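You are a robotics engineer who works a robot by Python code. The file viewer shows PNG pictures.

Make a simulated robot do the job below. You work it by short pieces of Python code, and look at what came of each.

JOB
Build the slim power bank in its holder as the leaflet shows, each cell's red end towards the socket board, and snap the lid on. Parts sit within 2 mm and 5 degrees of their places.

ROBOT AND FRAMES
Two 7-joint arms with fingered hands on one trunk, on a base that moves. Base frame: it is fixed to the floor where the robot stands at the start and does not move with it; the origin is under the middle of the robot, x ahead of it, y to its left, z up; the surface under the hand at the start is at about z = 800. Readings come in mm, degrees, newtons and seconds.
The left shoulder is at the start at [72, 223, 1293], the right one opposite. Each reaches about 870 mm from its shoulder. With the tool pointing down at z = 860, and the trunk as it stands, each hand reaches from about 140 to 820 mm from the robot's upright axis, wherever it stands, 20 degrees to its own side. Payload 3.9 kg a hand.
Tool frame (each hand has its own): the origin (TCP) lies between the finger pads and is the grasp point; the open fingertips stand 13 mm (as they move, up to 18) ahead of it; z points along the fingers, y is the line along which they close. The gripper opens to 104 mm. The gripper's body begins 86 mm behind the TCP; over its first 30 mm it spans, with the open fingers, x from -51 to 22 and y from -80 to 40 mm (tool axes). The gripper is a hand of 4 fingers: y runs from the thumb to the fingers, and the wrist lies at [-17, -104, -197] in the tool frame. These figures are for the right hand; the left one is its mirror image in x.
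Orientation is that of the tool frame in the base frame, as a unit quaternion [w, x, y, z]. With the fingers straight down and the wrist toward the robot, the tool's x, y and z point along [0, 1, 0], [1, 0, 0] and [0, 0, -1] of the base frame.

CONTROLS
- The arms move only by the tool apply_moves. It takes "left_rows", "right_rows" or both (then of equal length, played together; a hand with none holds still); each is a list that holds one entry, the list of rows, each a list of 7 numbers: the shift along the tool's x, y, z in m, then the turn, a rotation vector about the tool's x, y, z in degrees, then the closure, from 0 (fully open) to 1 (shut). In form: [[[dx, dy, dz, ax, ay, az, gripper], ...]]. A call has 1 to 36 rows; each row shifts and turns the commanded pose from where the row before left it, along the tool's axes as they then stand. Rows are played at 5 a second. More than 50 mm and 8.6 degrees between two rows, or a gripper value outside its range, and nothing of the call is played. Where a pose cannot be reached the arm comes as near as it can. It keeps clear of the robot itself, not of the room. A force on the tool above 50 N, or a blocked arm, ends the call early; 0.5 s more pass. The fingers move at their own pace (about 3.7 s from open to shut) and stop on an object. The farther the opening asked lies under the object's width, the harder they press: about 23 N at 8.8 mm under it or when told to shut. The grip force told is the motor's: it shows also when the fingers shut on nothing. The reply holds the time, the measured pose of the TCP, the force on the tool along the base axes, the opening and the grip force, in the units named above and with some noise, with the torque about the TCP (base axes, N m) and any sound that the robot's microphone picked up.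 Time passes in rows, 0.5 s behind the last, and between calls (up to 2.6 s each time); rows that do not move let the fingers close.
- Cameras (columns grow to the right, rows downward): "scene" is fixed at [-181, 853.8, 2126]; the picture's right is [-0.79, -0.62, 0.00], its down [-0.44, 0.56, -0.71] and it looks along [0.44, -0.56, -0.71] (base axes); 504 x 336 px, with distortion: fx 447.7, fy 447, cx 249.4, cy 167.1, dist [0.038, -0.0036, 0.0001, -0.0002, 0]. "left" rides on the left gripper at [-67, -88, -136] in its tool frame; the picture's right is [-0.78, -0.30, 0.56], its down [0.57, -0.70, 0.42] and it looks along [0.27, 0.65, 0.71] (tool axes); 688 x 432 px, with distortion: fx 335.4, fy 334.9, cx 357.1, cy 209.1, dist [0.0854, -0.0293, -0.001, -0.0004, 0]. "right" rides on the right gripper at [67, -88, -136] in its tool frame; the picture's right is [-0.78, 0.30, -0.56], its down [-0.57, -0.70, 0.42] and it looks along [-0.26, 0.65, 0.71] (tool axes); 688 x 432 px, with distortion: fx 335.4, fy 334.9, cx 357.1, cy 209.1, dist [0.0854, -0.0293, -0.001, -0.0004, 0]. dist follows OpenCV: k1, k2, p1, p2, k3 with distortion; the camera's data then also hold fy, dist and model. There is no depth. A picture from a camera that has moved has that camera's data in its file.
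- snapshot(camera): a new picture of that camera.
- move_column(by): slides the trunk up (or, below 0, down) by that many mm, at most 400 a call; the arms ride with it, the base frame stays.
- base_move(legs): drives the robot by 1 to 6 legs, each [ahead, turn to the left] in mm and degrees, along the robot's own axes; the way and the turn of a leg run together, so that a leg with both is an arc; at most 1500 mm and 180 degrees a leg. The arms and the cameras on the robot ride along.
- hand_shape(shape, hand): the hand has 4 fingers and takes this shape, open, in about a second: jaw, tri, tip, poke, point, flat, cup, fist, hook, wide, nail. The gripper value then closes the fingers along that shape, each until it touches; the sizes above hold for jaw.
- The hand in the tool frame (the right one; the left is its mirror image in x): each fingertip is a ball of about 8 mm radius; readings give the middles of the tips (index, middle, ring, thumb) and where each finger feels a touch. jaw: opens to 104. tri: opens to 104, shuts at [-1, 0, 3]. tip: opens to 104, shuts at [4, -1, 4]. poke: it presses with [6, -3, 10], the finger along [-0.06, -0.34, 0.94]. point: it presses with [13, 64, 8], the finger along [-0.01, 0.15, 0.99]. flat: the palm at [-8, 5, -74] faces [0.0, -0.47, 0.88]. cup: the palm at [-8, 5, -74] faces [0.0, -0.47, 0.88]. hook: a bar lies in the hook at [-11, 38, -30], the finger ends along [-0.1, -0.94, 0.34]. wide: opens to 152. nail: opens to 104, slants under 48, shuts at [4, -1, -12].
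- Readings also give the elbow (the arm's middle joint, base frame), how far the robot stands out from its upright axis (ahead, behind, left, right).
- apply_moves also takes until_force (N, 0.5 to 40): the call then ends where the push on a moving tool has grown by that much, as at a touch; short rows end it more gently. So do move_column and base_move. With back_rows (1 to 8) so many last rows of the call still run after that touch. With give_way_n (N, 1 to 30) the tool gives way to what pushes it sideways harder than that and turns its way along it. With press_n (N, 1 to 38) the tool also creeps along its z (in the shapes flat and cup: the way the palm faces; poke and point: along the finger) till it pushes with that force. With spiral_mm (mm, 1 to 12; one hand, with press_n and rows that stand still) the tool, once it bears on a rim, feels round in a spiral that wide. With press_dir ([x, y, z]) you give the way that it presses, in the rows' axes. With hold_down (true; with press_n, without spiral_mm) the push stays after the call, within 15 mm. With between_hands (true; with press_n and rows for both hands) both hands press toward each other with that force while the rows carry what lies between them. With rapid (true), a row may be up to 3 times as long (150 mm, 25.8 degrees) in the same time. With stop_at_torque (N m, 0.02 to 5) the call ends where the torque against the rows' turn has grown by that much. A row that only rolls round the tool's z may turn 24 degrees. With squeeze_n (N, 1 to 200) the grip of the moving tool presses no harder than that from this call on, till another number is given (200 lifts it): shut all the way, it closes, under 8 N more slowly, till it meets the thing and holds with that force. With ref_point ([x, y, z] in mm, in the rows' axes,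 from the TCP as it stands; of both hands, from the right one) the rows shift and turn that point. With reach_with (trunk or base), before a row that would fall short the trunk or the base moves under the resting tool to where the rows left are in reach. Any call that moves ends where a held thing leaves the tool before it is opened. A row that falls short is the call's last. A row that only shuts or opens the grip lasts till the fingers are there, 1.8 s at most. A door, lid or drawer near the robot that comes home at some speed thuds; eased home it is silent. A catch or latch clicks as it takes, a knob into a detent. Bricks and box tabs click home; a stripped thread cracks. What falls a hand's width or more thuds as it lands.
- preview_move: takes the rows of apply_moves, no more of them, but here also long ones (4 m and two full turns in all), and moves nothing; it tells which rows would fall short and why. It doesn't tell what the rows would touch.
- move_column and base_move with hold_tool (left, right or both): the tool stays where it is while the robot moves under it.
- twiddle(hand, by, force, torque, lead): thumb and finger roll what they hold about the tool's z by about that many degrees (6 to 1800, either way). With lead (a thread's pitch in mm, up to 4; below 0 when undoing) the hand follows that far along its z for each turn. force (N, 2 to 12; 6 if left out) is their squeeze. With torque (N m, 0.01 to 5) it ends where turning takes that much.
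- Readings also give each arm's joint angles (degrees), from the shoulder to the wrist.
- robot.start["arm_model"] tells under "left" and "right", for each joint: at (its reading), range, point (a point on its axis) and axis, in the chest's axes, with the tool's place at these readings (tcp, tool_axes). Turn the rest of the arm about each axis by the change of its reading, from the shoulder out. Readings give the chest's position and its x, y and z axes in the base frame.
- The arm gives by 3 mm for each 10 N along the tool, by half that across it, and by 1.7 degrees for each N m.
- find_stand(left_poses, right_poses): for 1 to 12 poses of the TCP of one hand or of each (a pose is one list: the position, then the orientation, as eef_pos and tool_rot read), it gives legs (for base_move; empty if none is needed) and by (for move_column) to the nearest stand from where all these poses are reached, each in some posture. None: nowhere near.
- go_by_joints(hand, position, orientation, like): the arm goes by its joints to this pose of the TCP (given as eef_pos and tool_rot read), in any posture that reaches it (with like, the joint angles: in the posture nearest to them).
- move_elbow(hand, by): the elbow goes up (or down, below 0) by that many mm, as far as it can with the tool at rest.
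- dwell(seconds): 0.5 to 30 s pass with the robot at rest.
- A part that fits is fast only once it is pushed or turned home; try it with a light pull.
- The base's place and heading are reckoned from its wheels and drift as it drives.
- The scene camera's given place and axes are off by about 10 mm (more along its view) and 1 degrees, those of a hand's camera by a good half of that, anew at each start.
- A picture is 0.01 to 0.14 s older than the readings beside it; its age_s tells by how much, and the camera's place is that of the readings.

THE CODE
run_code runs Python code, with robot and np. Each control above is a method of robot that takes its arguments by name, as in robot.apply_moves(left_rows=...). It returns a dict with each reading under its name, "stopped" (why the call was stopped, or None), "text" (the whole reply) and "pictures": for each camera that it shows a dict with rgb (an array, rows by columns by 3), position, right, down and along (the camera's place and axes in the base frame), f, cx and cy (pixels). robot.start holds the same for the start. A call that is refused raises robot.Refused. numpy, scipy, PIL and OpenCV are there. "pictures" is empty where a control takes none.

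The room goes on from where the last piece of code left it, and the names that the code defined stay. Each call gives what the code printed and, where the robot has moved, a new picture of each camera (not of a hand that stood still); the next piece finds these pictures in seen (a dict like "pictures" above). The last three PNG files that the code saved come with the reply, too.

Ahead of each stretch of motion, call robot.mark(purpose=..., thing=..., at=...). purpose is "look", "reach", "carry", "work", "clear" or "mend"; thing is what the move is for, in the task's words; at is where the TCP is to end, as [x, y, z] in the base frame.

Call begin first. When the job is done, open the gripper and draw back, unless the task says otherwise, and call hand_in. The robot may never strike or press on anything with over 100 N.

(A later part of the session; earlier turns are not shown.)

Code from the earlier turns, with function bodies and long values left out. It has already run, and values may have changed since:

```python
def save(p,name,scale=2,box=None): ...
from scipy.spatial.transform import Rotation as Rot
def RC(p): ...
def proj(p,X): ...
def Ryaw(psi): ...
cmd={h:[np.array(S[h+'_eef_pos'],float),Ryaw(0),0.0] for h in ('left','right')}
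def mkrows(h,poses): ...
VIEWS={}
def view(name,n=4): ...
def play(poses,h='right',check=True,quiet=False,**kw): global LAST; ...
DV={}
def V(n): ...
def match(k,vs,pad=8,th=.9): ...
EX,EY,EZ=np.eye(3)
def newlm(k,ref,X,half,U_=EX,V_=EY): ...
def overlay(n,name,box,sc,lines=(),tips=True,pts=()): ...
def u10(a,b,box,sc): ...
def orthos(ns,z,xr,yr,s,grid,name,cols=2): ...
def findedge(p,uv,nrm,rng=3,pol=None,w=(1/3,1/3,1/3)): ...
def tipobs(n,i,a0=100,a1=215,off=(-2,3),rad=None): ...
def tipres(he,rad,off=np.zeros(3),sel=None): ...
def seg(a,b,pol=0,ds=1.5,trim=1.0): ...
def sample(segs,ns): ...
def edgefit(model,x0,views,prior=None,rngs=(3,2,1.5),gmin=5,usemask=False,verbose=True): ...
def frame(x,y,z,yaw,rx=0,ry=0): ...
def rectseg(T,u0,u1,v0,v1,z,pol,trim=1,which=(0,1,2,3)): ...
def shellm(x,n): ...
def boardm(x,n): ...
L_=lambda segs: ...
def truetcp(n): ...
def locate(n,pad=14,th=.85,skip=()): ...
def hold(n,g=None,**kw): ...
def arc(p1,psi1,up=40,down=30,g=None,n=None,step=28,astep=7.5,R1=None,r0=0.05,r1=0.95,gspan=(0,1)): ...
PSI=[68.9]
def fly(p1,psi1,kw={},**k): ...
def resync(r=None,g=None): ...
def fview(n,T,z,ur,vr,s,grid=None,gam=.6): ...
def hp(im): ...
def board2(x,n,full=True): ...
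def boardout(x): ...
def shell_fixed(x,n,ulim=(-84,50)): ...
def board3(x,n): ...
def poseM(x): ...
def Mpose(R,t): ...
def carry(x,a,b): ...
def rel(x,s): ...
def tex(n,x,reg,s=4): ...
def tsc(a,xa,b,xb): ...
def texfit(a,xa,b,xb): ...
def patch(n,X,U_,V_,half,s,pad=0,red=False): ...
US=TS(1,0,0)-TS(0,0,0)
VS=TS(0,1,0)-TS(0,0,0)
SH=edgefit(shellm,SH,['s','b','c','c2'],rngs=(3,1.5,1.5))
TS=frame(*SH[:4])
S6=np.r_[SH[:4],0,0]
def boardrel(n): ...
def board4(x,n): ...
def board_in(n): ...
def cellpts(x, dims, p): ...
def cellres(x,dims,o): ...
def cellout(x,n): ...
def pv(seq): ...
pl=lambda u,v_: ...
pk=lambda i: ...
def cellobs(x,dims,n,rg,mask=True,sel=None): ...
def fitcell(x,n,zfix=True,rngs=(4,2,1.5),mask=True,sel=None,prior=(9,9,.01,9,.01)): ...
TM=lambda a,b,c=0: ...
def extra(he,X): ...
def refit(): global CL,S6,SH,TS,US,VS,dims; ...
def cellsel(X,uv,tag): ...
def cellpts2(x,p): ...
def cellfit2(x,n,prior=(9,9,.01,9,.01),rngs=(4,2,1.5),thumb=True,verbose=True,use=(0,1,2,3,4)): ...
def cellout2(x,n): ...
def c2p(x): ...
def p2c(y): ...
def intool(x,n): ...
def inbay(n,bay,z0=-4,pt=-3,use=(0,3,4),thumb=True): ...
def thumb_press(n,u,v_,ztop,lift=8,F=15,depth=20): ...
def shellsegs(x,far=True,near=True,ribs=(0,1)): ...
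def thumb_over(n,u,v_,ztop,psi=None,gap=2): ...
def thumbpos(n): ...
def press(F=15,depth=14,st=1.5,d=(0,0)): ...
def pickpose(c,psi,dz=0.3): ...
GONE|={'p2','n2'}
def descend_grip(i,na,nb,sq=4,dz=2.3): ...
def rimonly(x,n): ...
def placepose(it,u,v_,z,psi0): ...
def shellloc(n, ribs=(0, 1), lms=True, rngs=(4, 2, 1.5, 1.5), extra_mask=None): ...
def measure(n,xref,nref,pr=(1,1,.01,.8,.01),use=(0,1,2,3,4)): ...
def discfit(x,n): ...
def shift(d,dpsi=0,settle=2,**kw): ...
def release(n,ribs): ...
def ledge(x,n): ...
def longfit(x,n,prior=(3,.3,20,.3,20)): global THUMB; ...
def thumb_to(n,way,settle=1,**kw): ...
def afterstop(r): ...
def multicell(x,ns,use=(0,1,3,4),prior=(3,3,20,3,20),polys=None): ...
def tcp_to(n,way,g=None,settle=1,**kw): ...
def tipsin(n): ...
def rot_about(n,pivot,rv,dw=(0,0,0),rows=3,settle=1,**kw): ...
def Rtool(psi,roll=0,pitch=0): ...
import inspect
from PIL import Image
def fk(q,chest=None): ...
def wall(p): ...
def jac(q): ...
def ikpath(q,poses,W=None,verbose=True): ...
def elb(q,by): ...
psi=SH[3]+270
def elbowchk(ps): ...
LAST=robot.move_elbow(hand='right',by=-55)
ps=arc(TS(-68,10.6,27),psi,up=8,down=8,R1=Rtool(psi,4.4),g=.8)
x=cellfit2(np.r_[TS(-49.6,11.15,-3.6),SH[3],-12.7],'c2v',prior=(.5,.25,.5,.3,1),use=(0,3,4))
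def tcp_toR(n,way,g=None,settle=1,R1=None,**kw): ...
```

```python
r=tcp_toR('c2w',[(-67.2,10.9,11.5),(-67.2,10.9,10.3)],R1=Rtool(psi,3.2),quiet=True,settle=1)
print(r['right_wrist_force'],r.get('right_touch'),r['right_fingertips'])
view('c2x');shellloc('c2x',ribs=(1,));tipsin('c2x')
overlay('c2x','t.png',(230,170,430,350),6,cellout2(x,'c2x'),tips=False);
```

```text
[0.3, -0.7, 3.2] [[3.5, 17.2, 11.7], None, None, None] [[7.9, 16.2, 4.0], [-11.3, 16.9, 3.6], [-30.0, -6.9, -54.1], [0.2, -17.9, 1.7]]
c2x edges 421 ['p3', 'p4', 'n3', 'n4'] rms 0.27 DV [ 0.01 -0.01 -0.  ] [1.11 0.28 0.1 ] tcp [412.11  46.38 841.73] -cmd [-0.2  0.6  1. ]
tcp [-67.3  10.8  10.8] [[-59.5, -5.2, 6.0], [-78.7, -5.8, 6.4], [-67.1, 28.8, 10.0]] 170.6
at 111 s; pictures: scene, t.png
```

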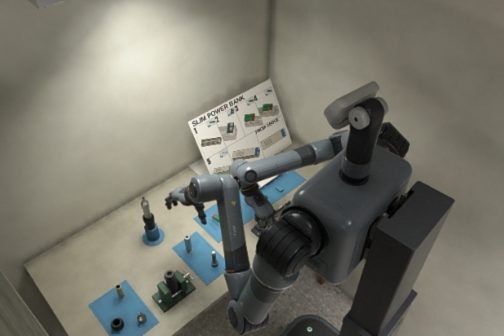

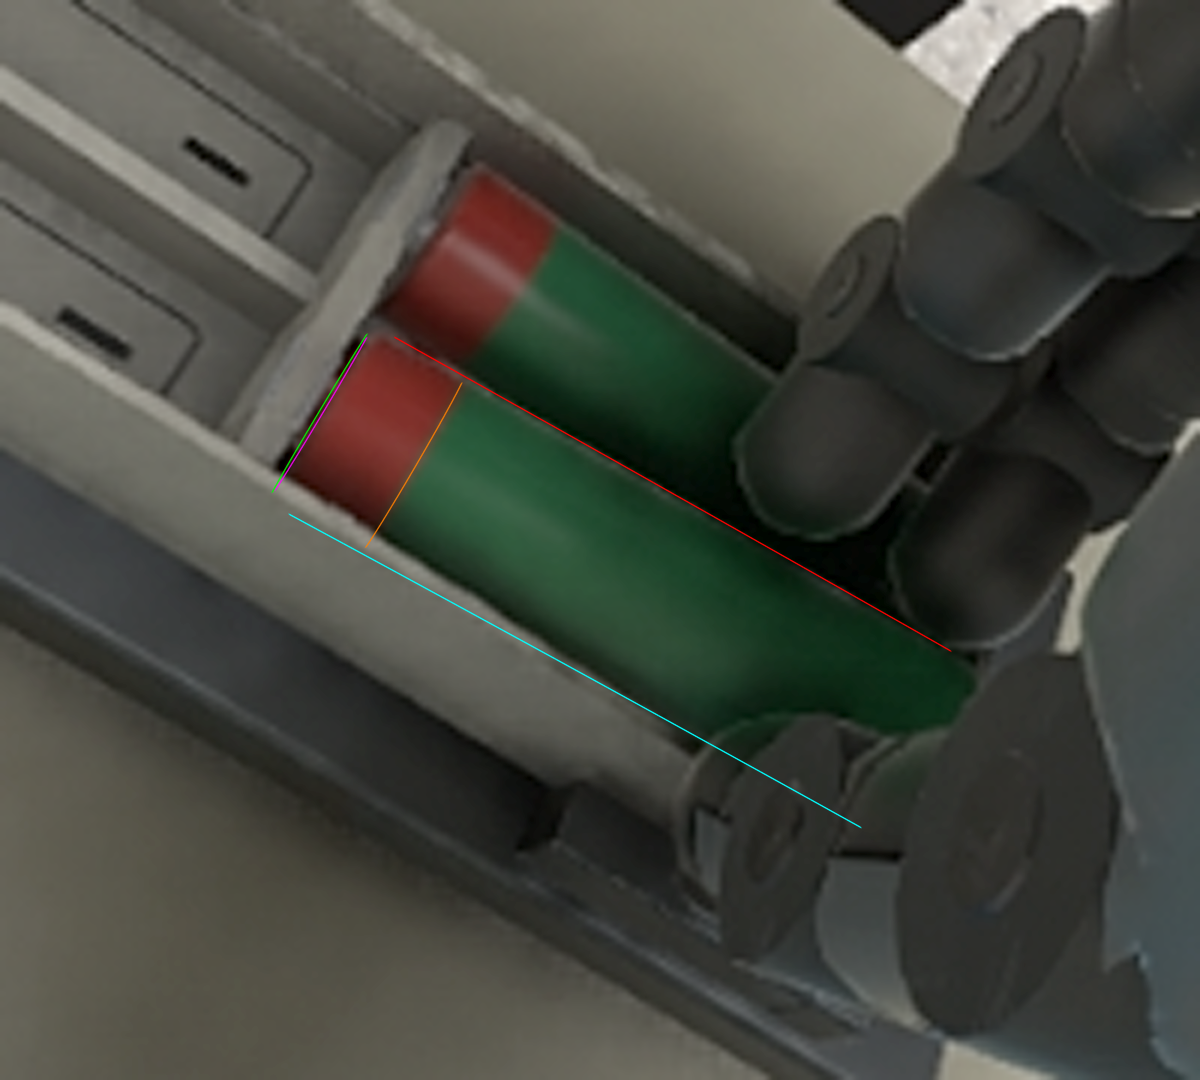

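```python
r=hold(1,1.0,squeeze_n=6)
view('c2y');shellloc('c2y',ribs=(1,));tipsin('c2y')
x=cellfit2(x,'c2y',prior=(.5,.5,.5,.5,2),use=(0,3));print(rel(c2p(x),S6).round(2))
overlay('c2y','t.png',(230,170,430,350),6,cellout2(x,'c2y'),tips=False);
```

```text
t: 112.2
right_eef_pos: [410.7, 42.8, 842.0]
right_tool_rot: [0.016, -0.647, 0.762, -0.018]
right_wrist_force: [0.0, -0.5, 1.9]
right_mean force: [-0.07, -0.4, 1.32]
right_ft_torque: [0.0, 0.0, 0.02]
right_width: 12.4
right_gripper_force: 5.9
right_shape: tri
right_fingertips: [[7.2, 11.6, 3.8], [-11.5, 12.6, 4.0], [-30.3, -6.2, -59.5], [-0.1, -14.3, 2.4]]
right_touch: [[6.6, 6.4, 7.2], [-11.6, 7.1, 4.7], -, [-1.1, -9.9, 6.0]]
right_joint angles: [37.0, 33.4, -60.4, 100.9, 80.6, -99.6, -107.2]
right_elbow: [274.2, -217.0, 1103.9]
right joints allow a turn about the tool's z of: [180.0, -160.0]
robot x, y, heading: [34.5, 141.0, -3.9]
chest position: [35.2, 141.0, 1292.5]
stops so far: 1
c2y edges 421 ['p3', 'p4', 'n3', 'n4'] rms 0.27 DV [ 0.01 -0.    0.  ] [0.84 0.25 0.04] tcp [411.61  46.2  841.36] -cmd [-0.7  0.5  0.6]
tcp [-67.1  10.4  10.4] [[-59.9, -1.1, 6.0], [-78.6, -2.0, 5.8], [-67.1, 24.8, 8.7]] 170.6
cell [409.68  28.86 827.27 -99.84 -10.17] [(37, -0.01), (0, None), (0, None), (17, -0.03), (0, None)]
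[-49.65  11.23  -3.69  -0.65  -0.    10.17]
at 112 s; pictures: scene, right, t.png
```

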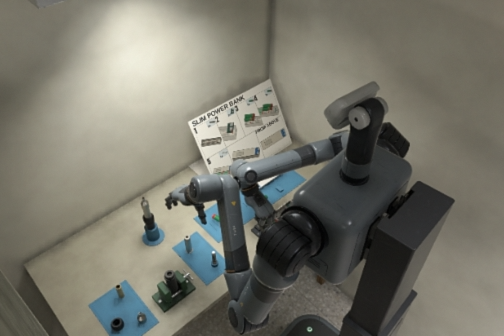

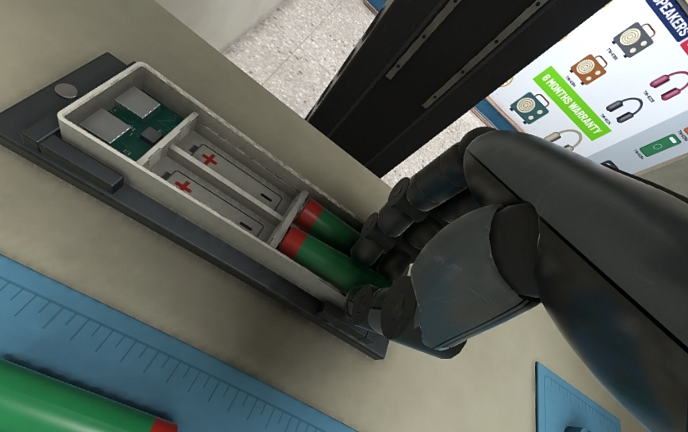

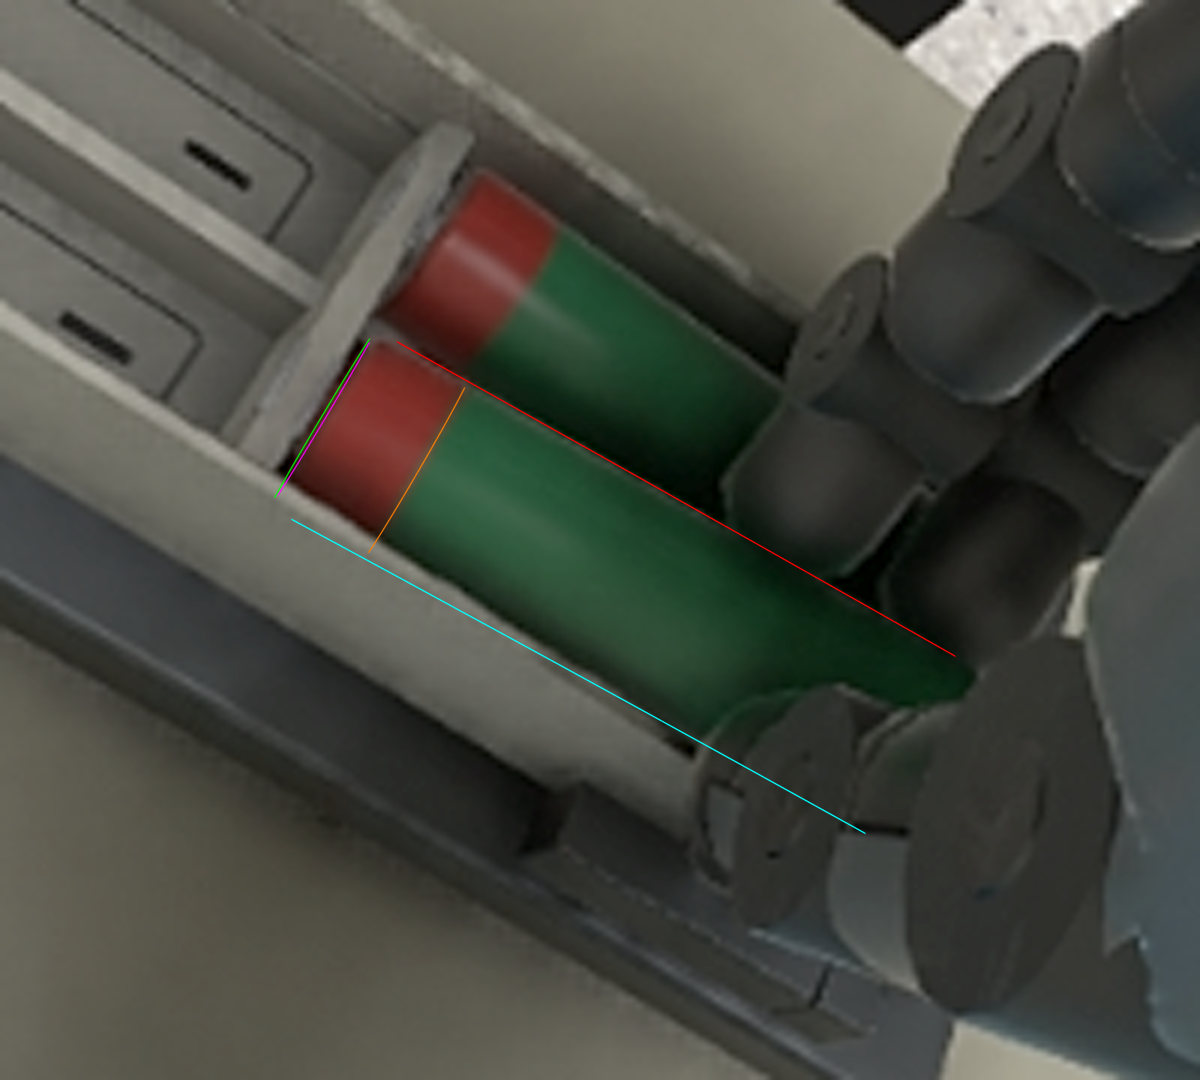

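```python
robot.mark(purpose='mend',thing='tilted cell (level it in its bay)',at=TS(-70,10.4,13).tolist())
xa=x.copy()
r=rot_about('c2y',TS(-83,11.15,-5),-8*VS,dw=0.3*EZ,rows=4)
view('c2z');shellloc('c2z',ribs=(1,));tipsin('c2z')
x0=p2c(carry(c2p(xa),'c2y','c2z'));print(rel(c2p(x0),S6).round(2))
overlay('c2z','t.png',(230,170,430,350),6,cellout2(xa,'c2z')+cellout2(x0,'c2z'),tips=False);
```

```text
t: 113.4
right_eef_pos: [411.4, 47.4, 842.3]
right_tool_rot: [-0.035, -0.648, 0.758, -0.066]
right_wrist_force: [-0.1, -1.8, 1.1]
right_ft_torque: [-0.02, 0.04, 0.03]
right_width: 13.3
right_gripper_force: 4.7
right_shape: tri
right_fingertips: [[7.8, 11.2, 2.6], [-11.5, 12.6, 4.0], [-29.8, -5.9, -63.0], [1.2, -14.2, 1.7]]
right_touch: [[5.8, 5.8, 7.8], [-11.1, 6.5, 5.1], -, [-0.7, -9.2, 6.2]]
right_joint angles: [42.6, 30.7, -66.0, 97.3, 82.1, -101.6, -100.9]
right_elbow: [302.8, -199.1, 1115.7]
right joints allow a turn about the tool's z of: [210.0, -130.0]
robot x, y, heading: [34.6, 141.0, -3.9]
chest position: [35.3, 141.1, 1292.2]
stops so far: 1
c2z edges 427 ['p3', 'p4', 'n3', 'n4'] rms 0.25 DV [-0.01  0.04 -0.08] [ 0.96 -0.37  0.69] tcp [411.99  47.98 842.88] -cmd [-0.7 -0.  -0.2]
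tcp [-68.9  10.5  11.9] [[-60.8, -0.6, 9.9], [-79.7, -1.9, 5.7], [-67.5, 24.7, 11.2]] 171.1
[-49.65  11.38   0.46  -0.55  -0.     2.  ]
at 113 s; pictures: scene, right, t.png
```

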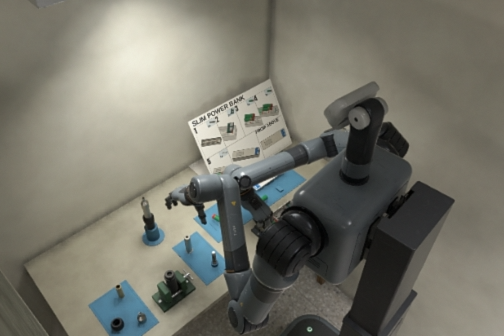

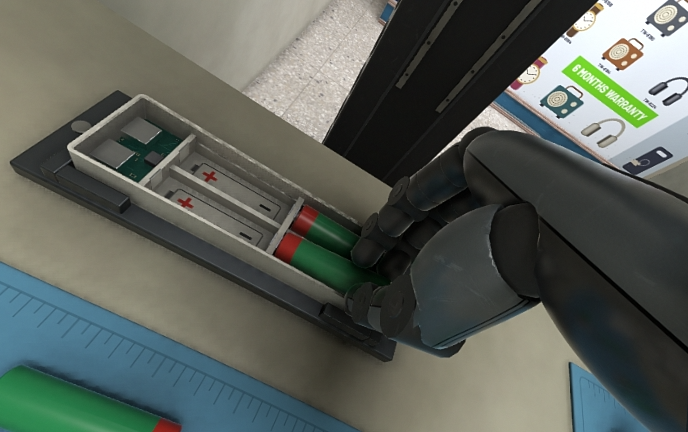

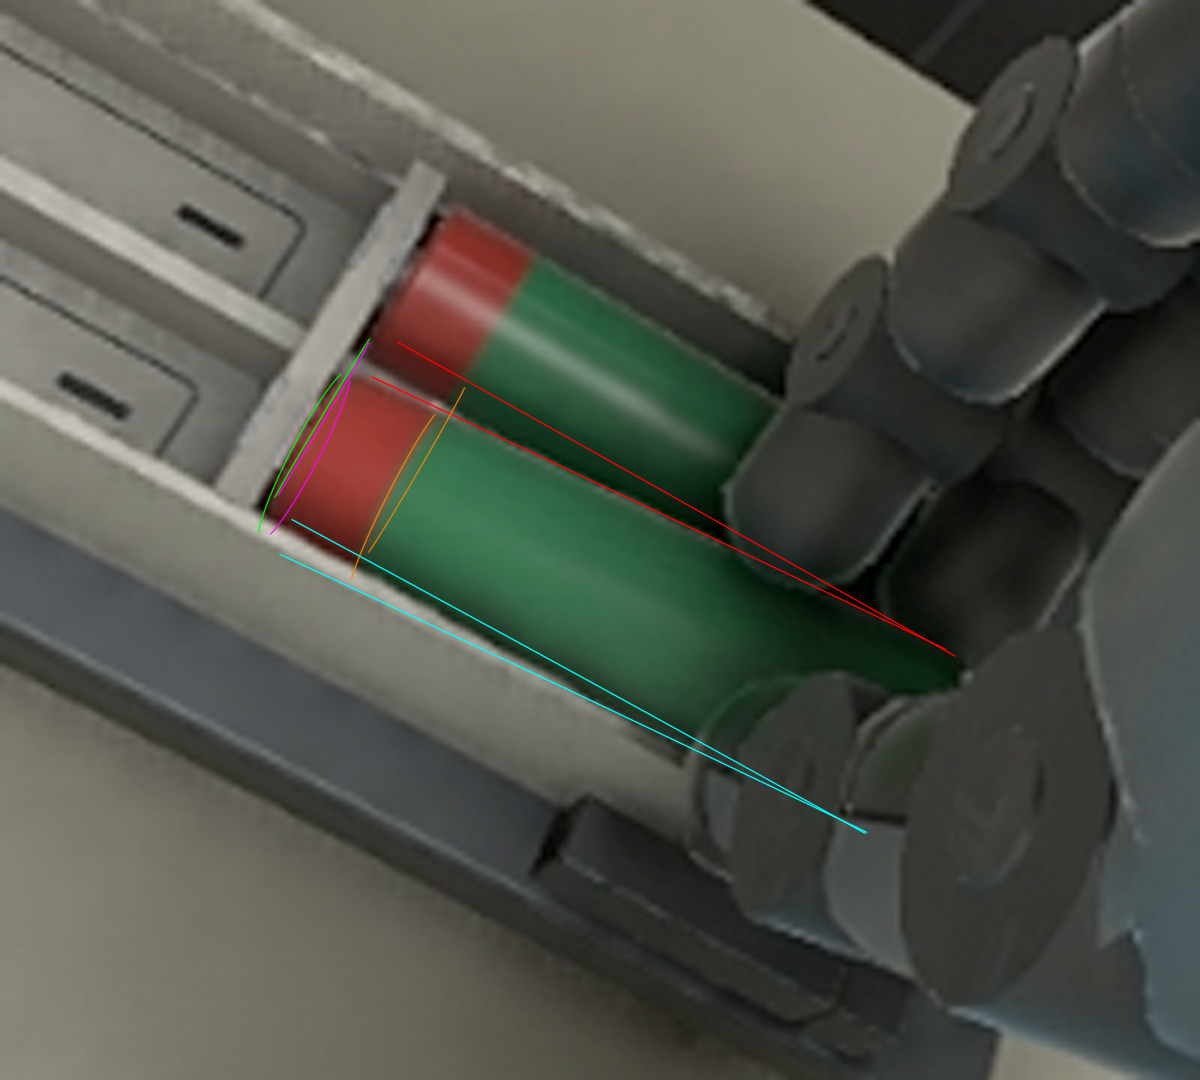

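```python
x=cellfit2(x0,'c2z',prior=(1,.5,.7,.5,2),use=(0,3));print(rel(c2p(x),S6).round(2))
x=cellfit2(x0,'c2z',prior=(1,.5,.7,.5,2),use=(0,2,3));print(rel(c2p(x),S6).round(2))
# seated cell as a reference
xs=cellfit2(np.r_[TS(-49.3,-11.15,-10.6),SH[3],0],'c2z',prior=(.1,2,.01,.01,.01),use=(3,));print(rel(c2p(xs),S6).round(2))
for n in ('c2v','c2x','c2y'):
    y=cellfit2(np.r_[TS(-49.6,11.15,-3.6),SH[3],-12.4],n,prior=(2,2,.01,2,.01),use=(0,3),verbose=False);print(n,rel(c2p(y),S6).round(2))
y0=p2c(carry(c2p(y),'c2y','c2z'));print(rel(c2p(y0),S6).round(2))
y=cellfit2(y0,'c2z',prior=(.5,.5,.5,.5,.5),use=(0,3));print(rel(c2p(y),S6).round(2))
a=overlay('c2y',None,(260,190,340,290),9,[],tips=False);b=overlay('c2z',None,(260,190,340,290),9,cellout2(y,'c2z'),tips=False)
Image.fromarray(np.hstack([a,b])).save('t.png')
```

```text
cell [ 408.96   28.02  831.39 -100.37   -0.72] [(33, -0.02), (0, None), (0, None), (20, 0.18), (0, None)]
[-48.71  10.65   0.44  -1.17  -0.     0.72]
cell [ 408.89   27.92  831.51 -100.18   -0.89] [(34, -0.04), (0, None), (20, 0.15), (20, -0.02), (0, None)]
[-48.6   10.59   0.56  -0.99   0.     0.89]
cell [387.53  32.72 820.35 -99.19   0.  ] [(0, None), (0, None), (0, None), (20, 0.03), (0, None)]
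[-49.93 -11.26 -10.6   -0.     0.    -0.  ]
c2v [-49.86  11.26  -3.6   -2.04  -0.    12.4 ]
c2x [-50.02  11.28  -3.6   -2.15  -0.    12.4 ]
c2y [-49.98  11.22  -3.6   -1.76  -0.    12.4 ]
[-49.98  11.36   0.49  -1.64  -0.     4.24]
cell [ 409.1    28.36  831.74 -101.65   -4.04] [(33, 0.04), (0, None), (0, None), (20, 0.08), (0, None)]
[-49.06  10.74   0.78  -2.45   0.     4.04]
at 113 s; pictures: t.png
```

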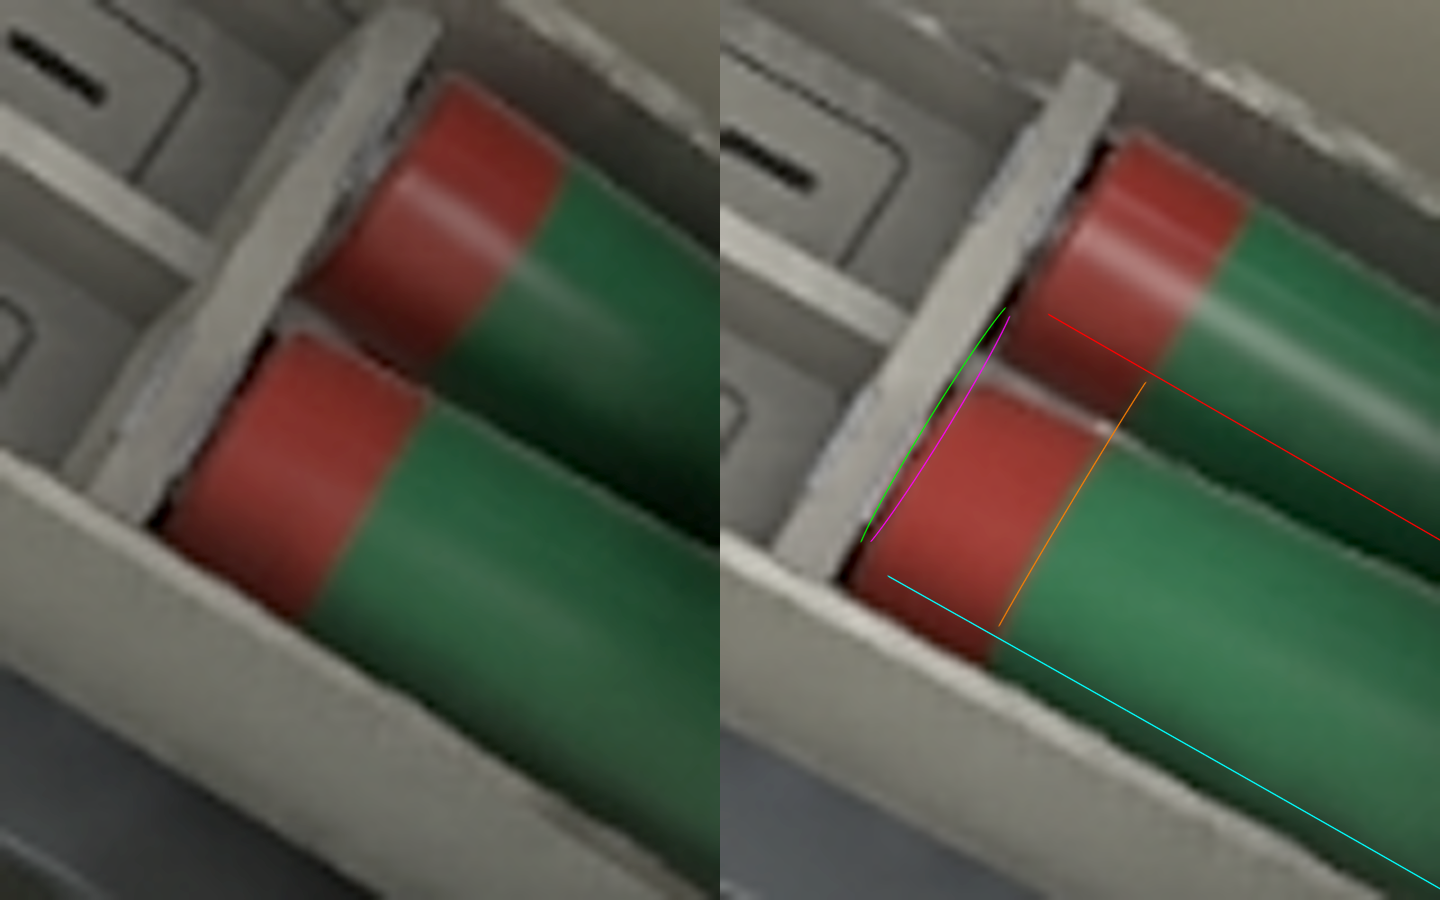

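```python
y=cellfit2(xa,'c2z',prior=(1,.5,.7,.5,2),use=(0,3));print(rel(c2p(xa),S6).round(2),rel(c2p(y),S6).round(2))
y=cellfit2(xa,'c2z',prior=(1,1,.01,2,.01),use=(0,3));print(rel(c2p(y),S6).round(2))
a=overlay('c2y',None,(260,190,420,340),5,[],tips=False);b=overlay('c2z',None,(260,190,420,340),5,cellout2(y,'c2z'),tips=False)
Image.fromarray(np.hstack([a,b])).save('t.png')
for n in ('c1b','c1c','c1d','c1h','c2b','c2c','c2e','c2g','c2p','c2q','c2s','c2t','c2y','c2z'):
    r=VIEWS[n]['r'];print(n,r['right_width'],r['right_gripper_force'],np.array(r['right_fingertips'])[[0,1,3]].tolist(),r.get('right_touch'))
```

```text
cell [409.62  29.   827.33 -99.97 -10.29] [(33, 0.04), (0, None), (0, None), (18, -0.02), (0, None)]
[-49.65  11.23  -3.69  -0.65  -0.    10.17] [-49.79  11.15  -3.62  -0.78  -0.    10.29]
cell [409.59  29.01 827.27 -99.98 -10.17] [(33, 0.05), (0, None), (0, None), (18, -0.01), (0, None)]
[-49.78  11.11  -3.69  -0.79  -0.    10.17]
c1b 14.7 3.6 [[8.5, 17.4, 4.0], [-10.9, 13.7, 4.1], [-0.2, -16.1, 3.1]] [[9.5, 16.0, 10.8], [-11.0, 8.4, 4.1], None, [-0.4, -9.2, 2.1]]
c1c 14.3 4.1 [[8.2, 16.3, 4.2], [-10.9, 13.7, 4.1], [-0.2, -16.1, 3.1]] [[9.2, 9.0, 3.6], [-11.2, 8.0, 3.7], None, [-0.6, -9.4, 3.0]]
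c1d 14.3 3.9 [[8.2, 16.3, 4.2], [-10.9, 13.7, 4.1], [-0.2, -16.1, 3.1]] [[9.0, 9.4, 4.6], [-11.2, 7.7, 3.5], None, [-0.9, -9.3, 3.1]]
c1h 26.6 0.1 [[8.6, 22.1, 4.2], [-11.2, 21.8, 4.2], [0.3, -22.4, 2.3]] None
c2b 11.8 4.0 [[8.2, 12.1, 5.1], [-10.8, 14.0, 3.3], [0.0, -18.7, 2.9]] [[8.5, 7.4, 4.8], [-11.0, 7.0, 5.7], None, [-0.4, -11.6, 4.9]]
c2c 10.2 2.9 [[8.2, 12.1, 5.1], [-10.8, 14.0, 3.3], [0.0, -18.7, 2.9]] [[8.1, 5.0, 4.9], [-11.3, 6.8, 4.8], None, [0.9, -11.2, 5.5]]
c2e 11.8 2.7 [[8.2, 12.1, 5.1], [-10.8, 14.0, 3.3], [0.0, -17.5, 2.6]] [[7.8, 7.1, 5.4], [-11.3, 7.0, 6.0], None, [0.0, -10.8, 5.5]]
c2g 28.1 0.0 [[8.3, 22.5, 4.0], [-10.8, 22.4, 4.4], [-0.3, -24.3, 3.4]] None
c2p 11.9 4.3 [[8.3, 15.4, 3.7], [-10.4, 15.3, 3.7], [-0.5, -14.2, 2.7]] [[9.1, 9.8, 5.9], [-10.5, 12.3, 12.0], None, [0.2, -7.3, 6.2]]
c2q 11.1 3.3 [[8.2, 14.1, 4.1], [-11.0, 10.7, 2.8], [0.5, -13.3, 3.0]] [[9.2, 7.1, 6.2], [-6.9, 8.3, 12.0], None, [2.3, -7.8, 7.3]]
c2s 13.4 4.9 [[7.7, 14.5, 4.0], [-11.6, 14.2, 4.1], [-0.3, -14.6, 1.8]] [[9.2, 8.4, 5.4], [-10.8, 12.0, 12.4], None, [-0.3, -8.2, 4.5]]
c2t 11.5 4.7 [[8.6, 10.3, 3.7], [-11.6, 14.2, 4.1], [0.2, -9.6, 2.0]] [None, [-13.9, 11.0, 12.5], None, [0.4, -5.0, 8.8]]
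c2y 12.4 5.9 [[7.2, 11.6, 3.8], [-11.5, 12.6, 4.0], [-0.1, -14.3, 2.4]] [[6.6, 6.4, 7.2], [-11.6, 7.1, 4.7], None, [-1.1, -9.9, 6.0]]
c2z 13.3 4.7 [[7.8, 11.2, 2.6], [-11.5, 12.6, 4.0], [1.2, -14.2, 1.7]] [[5.8, 5.8, 7.8], [-11.1, 6.5, 5.1], None, [-0.7, -9.2, 6.2]]
at 113 s; pictures: t.png
```

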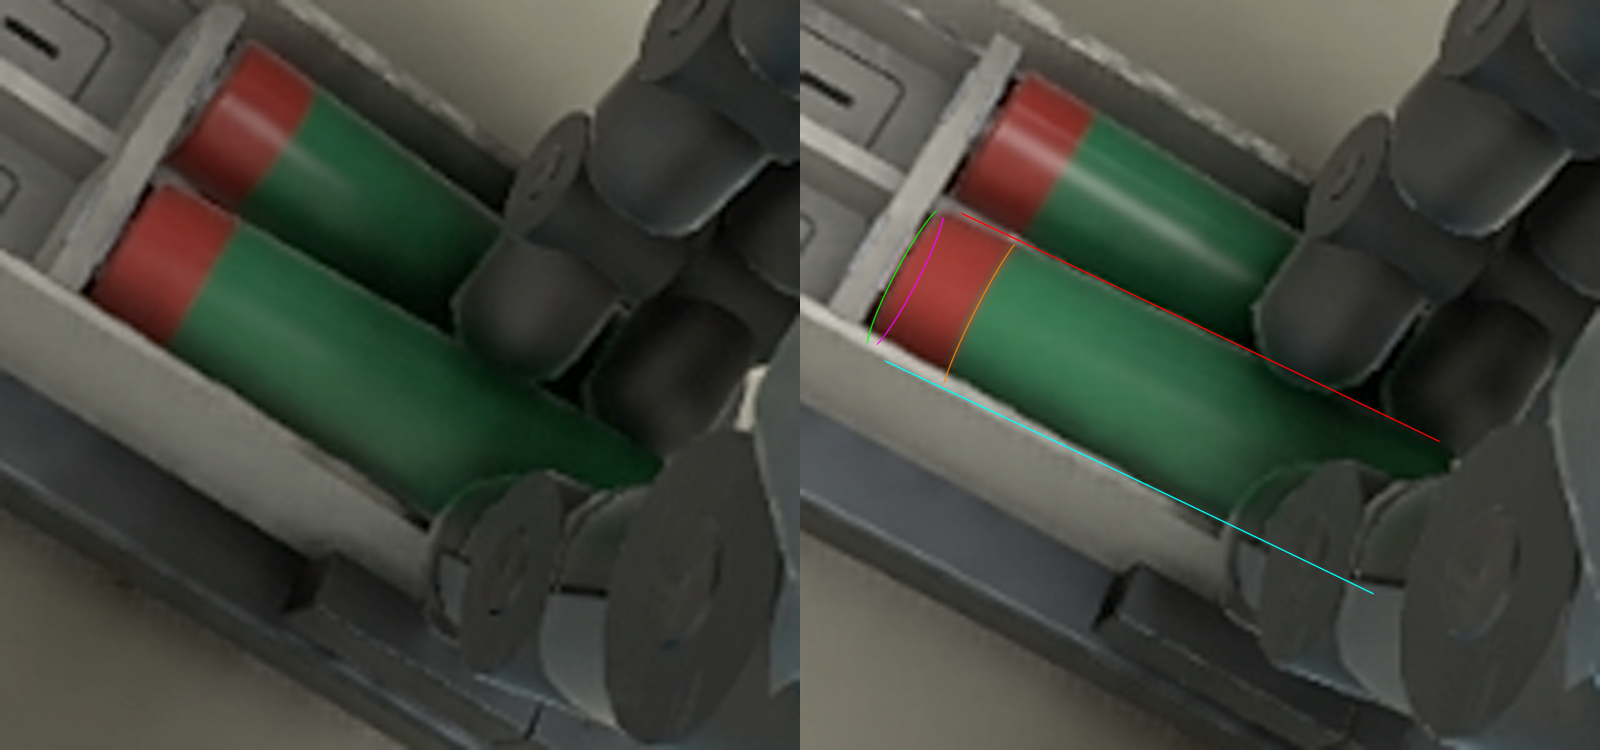

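```python
def Rsh(psi,roll=0,pitch=0): return Rot.from_rotvec(np.radians(pitch)*VS).as_matrix()@Rot.from_rotvec(np.radians(roll)*US).as_matrix()@Ryaw(psi)
def mk(n,way,pt):
    # way: (shell point, R, g) for the tool point pt
    T,R=truetcp(n);off=VIEWS[n]['cmd'][0]-T
    return [(TS(*w)-Rw@np.array(pt)+off,Rw,g) for w,Rw,g in way]
def ptin(n,pt):
    T,R=truetcp(n);q=rel(np.r_[T+R@np.array(pt),0,0,0],S6)[:3];print('pt',q.round(2));return q
PIN=[4,-.5,3.4]
ptin('c2z',PIN)
way=[((-65.2,11.1,10.2),Rsh(171,3.2,-7),.83),((-66,11.1,11),Rsh(169,3.2,-5),.83),((-70,11.1,11),Rsh(164,3.2,-1),.83),((-74,11.1,10.5),Rsh(159,3.2,3),.83),((-76,11.1,9),Rsh(155,3.2,6),.83),((-76,11.1,7.2),Rsh(155,3.2,6),.83)]
ps=mk('c2z',way,PIN)
fut=mk('c2z',[((-94,11.1,21),Rsh(155,3.2,21),1),((-72,11.1,8),Rsh(171,3.2,25),1)],PIN)
o=ikpath(LAST['right_joint angles'],ps+fut)
print(np.round(mkrows('right',ps),4))
```

```text
pt [-64.47  11.12   9.15]
[413.  49. 844.] 171 [  43.   31.  -66.   97.   82. -101. -102.] [ 301. -199. 1116.] wall 191
[413.  49. 845.] 169 [  41.   32.  -64.   99.   82. -100. -102.] [ 295. -206. 1115.] wall 183
[414.  53. 846.] 164 [  39.   34.  -61.  101.   83.  -96. -101.] [ 283. -218. 1111.] wall 169
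[415.  57. 845.] 159 [  36.   36.  -59.  103.   84.  -92. -100.] [ 270. -230. 1107.] wall 156
[415.  58. 844.] 155 [  33.   38.  -56.  104.   84.  -88. -100.] [ 259. -238. 1104.] wall 146
[415.  58. 842.] 155 [  33.   38.  -57.  104.   84.  -88. -101.] [ 259. -237. 1104.] wall 146
[418.  75. 857.] 155 [  28.   40.  -50.  106.   90.  -83. -112.] [ 235. -252. 1098.] wall 128
[413.  53. 844.] 170 [  29.   42.  -52.  106.   89.  -86. -128.] [ 235. -259. 1104.] wall 120
[[-0.0005 -0.     -0.0012  0.0017 -0.9984 -0.1375  0.83  ]
 [-0.0006 -0.0002 -0.001  -0.0281 -1.9968  2.1114  0.83  ]
 [-0.0038 -0.0003 -0.0006 -0.3    -3.9839  5.2213  0.83  ]
 [-0.0038  0.0001  0.0002 -0.6461 -3.9426  5.2213  0.83  ]
 [-0.0017  0.0002  0.0014 -0.715  -2.9094  4.1666  0.83  ]
 [ 0.0002  0.      0.0018  0.      0.      0.      0.83  ]]
at 113 s; pictures: none, as the robot has not moved
```

```python
way[1]=((-66,11.1,11.7),)+way[1][1:];way[2]=((-70,11.1,11.5),)+way[2][1:]
ps=mk('c2z',way,PIN)
robot.mark(purpose='mend',thing='tilted cell (pinch its raised end)',at=ps[-1][0].tolist())
r=play(ps+ps[-1:]);PSI[0]=155
view('h1');shellloc('h1',ribs=(1,));tipsin('h1');ptin('h1',PIN)
y=cellfit2(xa,'h1',prior=(1,.5,.7,.5,2),use=(0,3));print(rel(c2p(y),S6).round(2))
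overlay('h1','t.png',(230,170,430,350),6,cellout2(y,'h1'),tips=False);
```

```text
t: 115.3
right_eef_pos: [413.1, 56.6, 842.9]
right_tool_rot: [0.054, -0.537, 0.842, 0.022]
right_wrist_force: [2.0, 0.8, 1.2]
right_ft_torque: [0.02, 0.06, 0.01]
right_width: 16.9
right_gripper_force: 0.1
right_shape: tri
right_fingertips: [[8.7, 15.1, 2.6], [-11.3, 17.2, 3.5], [-29.2, -6.2, -55.9], [0.1, -16.7, 4.2]]
right_touch: [[11.6, 15.4, 12.3], -, -, [1.4, -9.7, 4.2]]
right_joint angles: [33.1, 37.9, -56.4, 104.1, 84.4, -88.5, -100.6]
right_elbow: [257.6, -238.4, 1105.5]
right joints allow a turn about the tool's z of: [160.0, -170.0]
robot x, y, heading: [34.6, 141.0, -3.9]
chest position: [35.3, 140.9, 1292.2]
stops so far: 1
h1 edges 339 ['p3', 'p4', 'n3', 'n4'] rms 0.3 DV [ 0.11  0.11 -0.04] [ 0.95 -0.16 -1.19] tcp [414.47  58.61 842.18] -cmd [-0.9  0.2 -0.1]
tcp [-79.8  11.2  11.2] [[-75.9, -5.5, 7.3], [-95.7, -2.1, 8.7], [-75.5, 27.4, 7.4]] 154.8
pt [-76.18  10.77   7.4 ]
cell [409.31  28.84 827.32 -99.85 -10.68] [(39, -0.02), (0, None), (0, None), (16, -0.0), (0, None)]
[-49.58  10.86  -3.64  -0.66   0.    10.68]
at 115 s; pictures: scene, right, t.png
```

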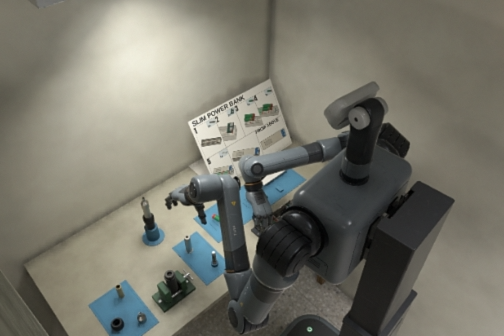

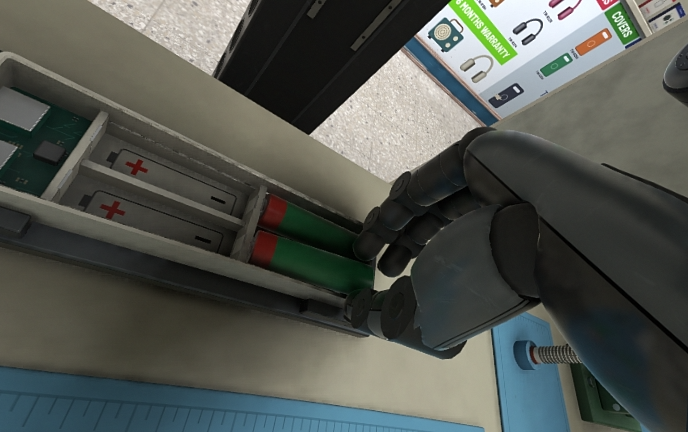

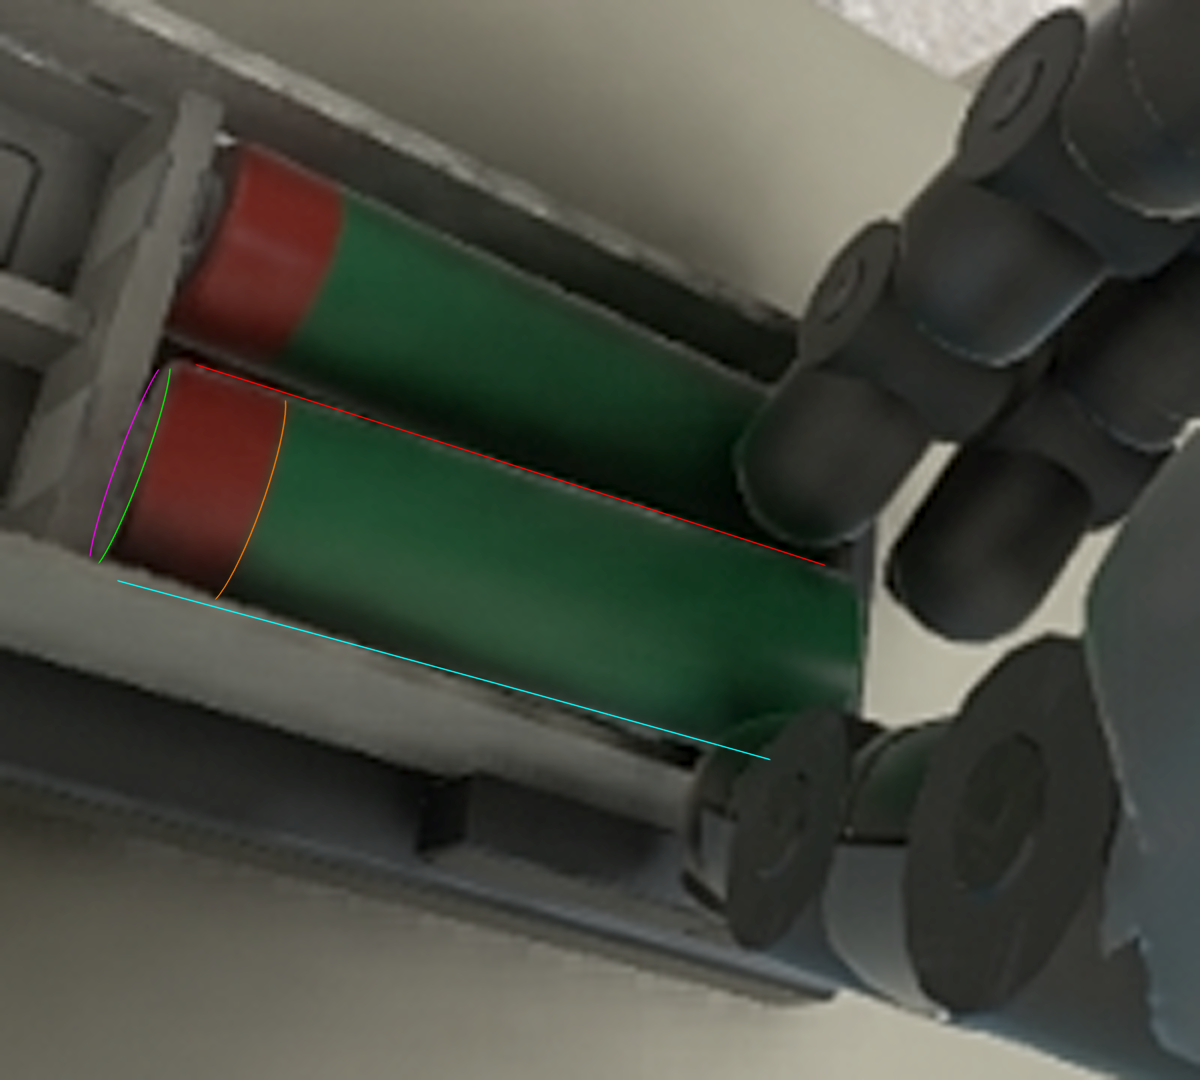

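```python
def pinpath(th,ur,a=61.4,b=13.2):
    t=np.radians(th);return (ur-a*np.cos(t)+b*np.sin(t),11.3,-19.75+a*np.sin(t)+b*np.cos(t))
print([np.round(pinpath(*k),1) for k in ((12.4,-19.2),(16,-20.4),(19.5,-21.5),(22.5,-26),(26,-36),(28.3,-44),(27.3,-45.5))])
play(mk('h1',[((-76.2,11.4,6.5),Rsh(155,3.6,6),1.0)],PIN),quiet=True,squeeze_n=5)
r=hold(1,1.0,quiet=True);print(r['right_width'],r['right_gripper_force'],r.get('right_touch'),r['right_wrist_force']);w0=r['right_width']
robot.mark(purpose='mend',thing='tilted cell (draw it out onto the end rim)',at=TS(-98,11,24).tolist())
r=play(mk('h1',[(pinpath(th,ur),Rsh(155,3.6,th-6.4),1.0) for th,ur in ((16,-20.4),(19.5,-21.5))],PIN),quiet=True)
print(r['right_width'],r['right_gripper_force'],r.get('right_touch'),r['right_wrist_force'],r['stopped'])
view('h2',1)
if r['right_width']>w0-2.5 and not r['stopped'] and r.get('right_touch') and r['right_touch'][0] and r['right_touch'][0][2]<7.5:
    r=play(mk('h1',[(pinpath(th,ur),Rsh(155,3.6,th-6.4),1.0) for th,ur in ((22.5,-26),(25,-32),(27,-38),(28.3,-43.5),(27.2,-45.5))],PIN))
    view('h3',2)
    save(VIEWS['h3'],'t3.png',5,(200,170,450,370))
save(VIEWS['h2'],'t2.png',5,(200,170,450,370))
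```

```text
[array([-76.3,  11.3,   6.3]), array([-75.8,  11.3,   9.9]), array([-75. ,  11.3,  13.2]), array([-77.7,  11.3,  15.9]), array([-85.4,  11.3,  19. ]), array([-91.8,  11.3,  21. ]), array([-94. ,  11.3,  20.1])]
8.0 4.8 [[7.1, 7.8, 5.8], None, None, [1.4, -8.7, 5.7]] [-1.3, -0.2, 1.5]
6.5 5.0 [[7.3, 4.1, 8.1], None, None, [2.9, -5.7, 8.9]] [0.3, -0.9, 1.8] None
at 118 s; pictures: scene, right, t2.png
```

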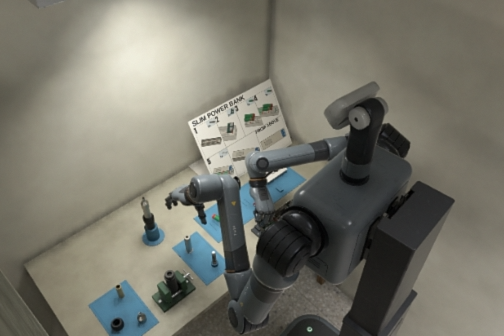

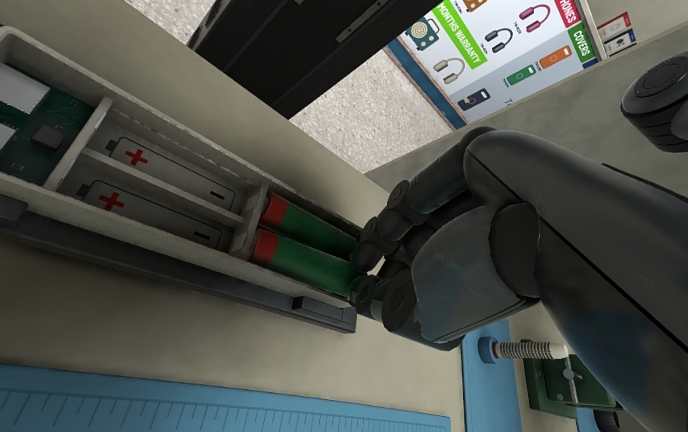

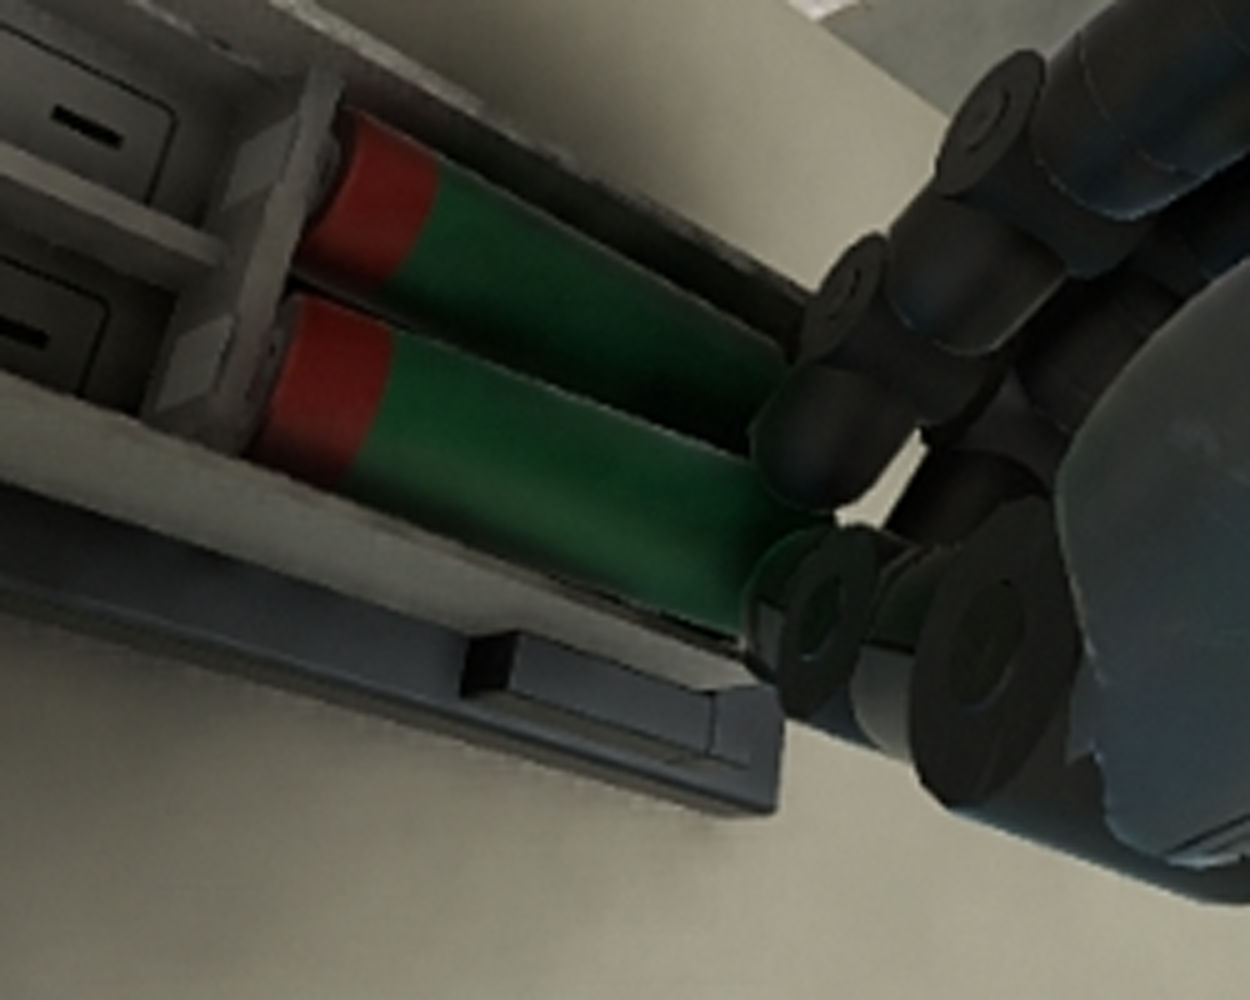

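```python
view('h2b');shellloc('h2b',ribs=(1,));tipsin('h2b')
print([n for n in VIEWS if n.startswith('c2')],[n for n in DV if n.startswith('c2')])
```

```text
h2b edges 329 ['p3', 'p4', 'n3', 'n4'] rms 0.28 DV [-0.09  0.02  0.  ] [-0.25  0.11  0.69] tcp [414.49  56.2  848.75] -cmd [-1.1 -0.4  0.3]
tcp [-77.4  11.6  17.8] [[-73.5, 1.6, 13.6], [-89.0, 9.8, 19.1], [-74.6, 21.7, 15.6]] 154.4
['c2', 'c2a', 'c2b0', 'c2b', 'c2c', 'c2d', 'c2e', 'c2f', 'c2f2', 'c2f3', 'c2g', 'c2h', 'c2i', 'c2j', 'c2k', 'c2l', 'c2m', 'c2n', 'c2o', 'c2p', 'c2q', 'c2r', 'c2s', 'c2t', 'c2u', 'c2v', 'c2w', 'c2x', 'c2y', 'c2z'] ['c2', 'c2a', 'c2b0', 'c2b', 'c2c', 'c2d', 'c2e', 'c2f', 'c2f2', 'c2f3', 'c2g', 'c2h', 'c2i', 'c2j', 'c2k', 'c2l', 'c2m', 'c2n', 'c2o', 'c2p', 'c2q', 'c2r', 'c2s', 'c2t', 'c2u', 'c2v', 'c2w', 'c2x', 'c2y', 'c2z']
at 118 s; pictures: none, as the robot has not moved
```

```python
xr=np.r_[TS(-49.6,11.15,-3.6),SH[3],-12.5]
def cbox(n,w=150,h=110):
    c=proj(V(n),TS(-50,11,-2)).round().astype(int);x0_=int(np.clip(c[0]-w//2,0,688-w));y0_=int(np.clip(c[1]-h//2,0,432-h));return (x0_,y0_,x0_+w,y0_+h)
ims=[overlay(n,None,cbox(n,170,130),4,cellout2(xr,n),tips=False) for n in ('c2h','c2k','c2n','c2u')]
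Image.fromarray(np.vstack([np.hstack(ims[:2]),np.hstack(ims[2:])])).save('t1.png')
ims=[overlay(n,None,cbox(n,170,130),4,cellout2(xr,n),tips=False) for n in ('c2v','c2x','h1','h2b')]
Image.fromarray(np.vstack([np.hstack(ims[:2]),np.hstack(ims[2:])])).save('t2.png')
```

```text
at 118 s; pictures: t1.png, t2.png
```

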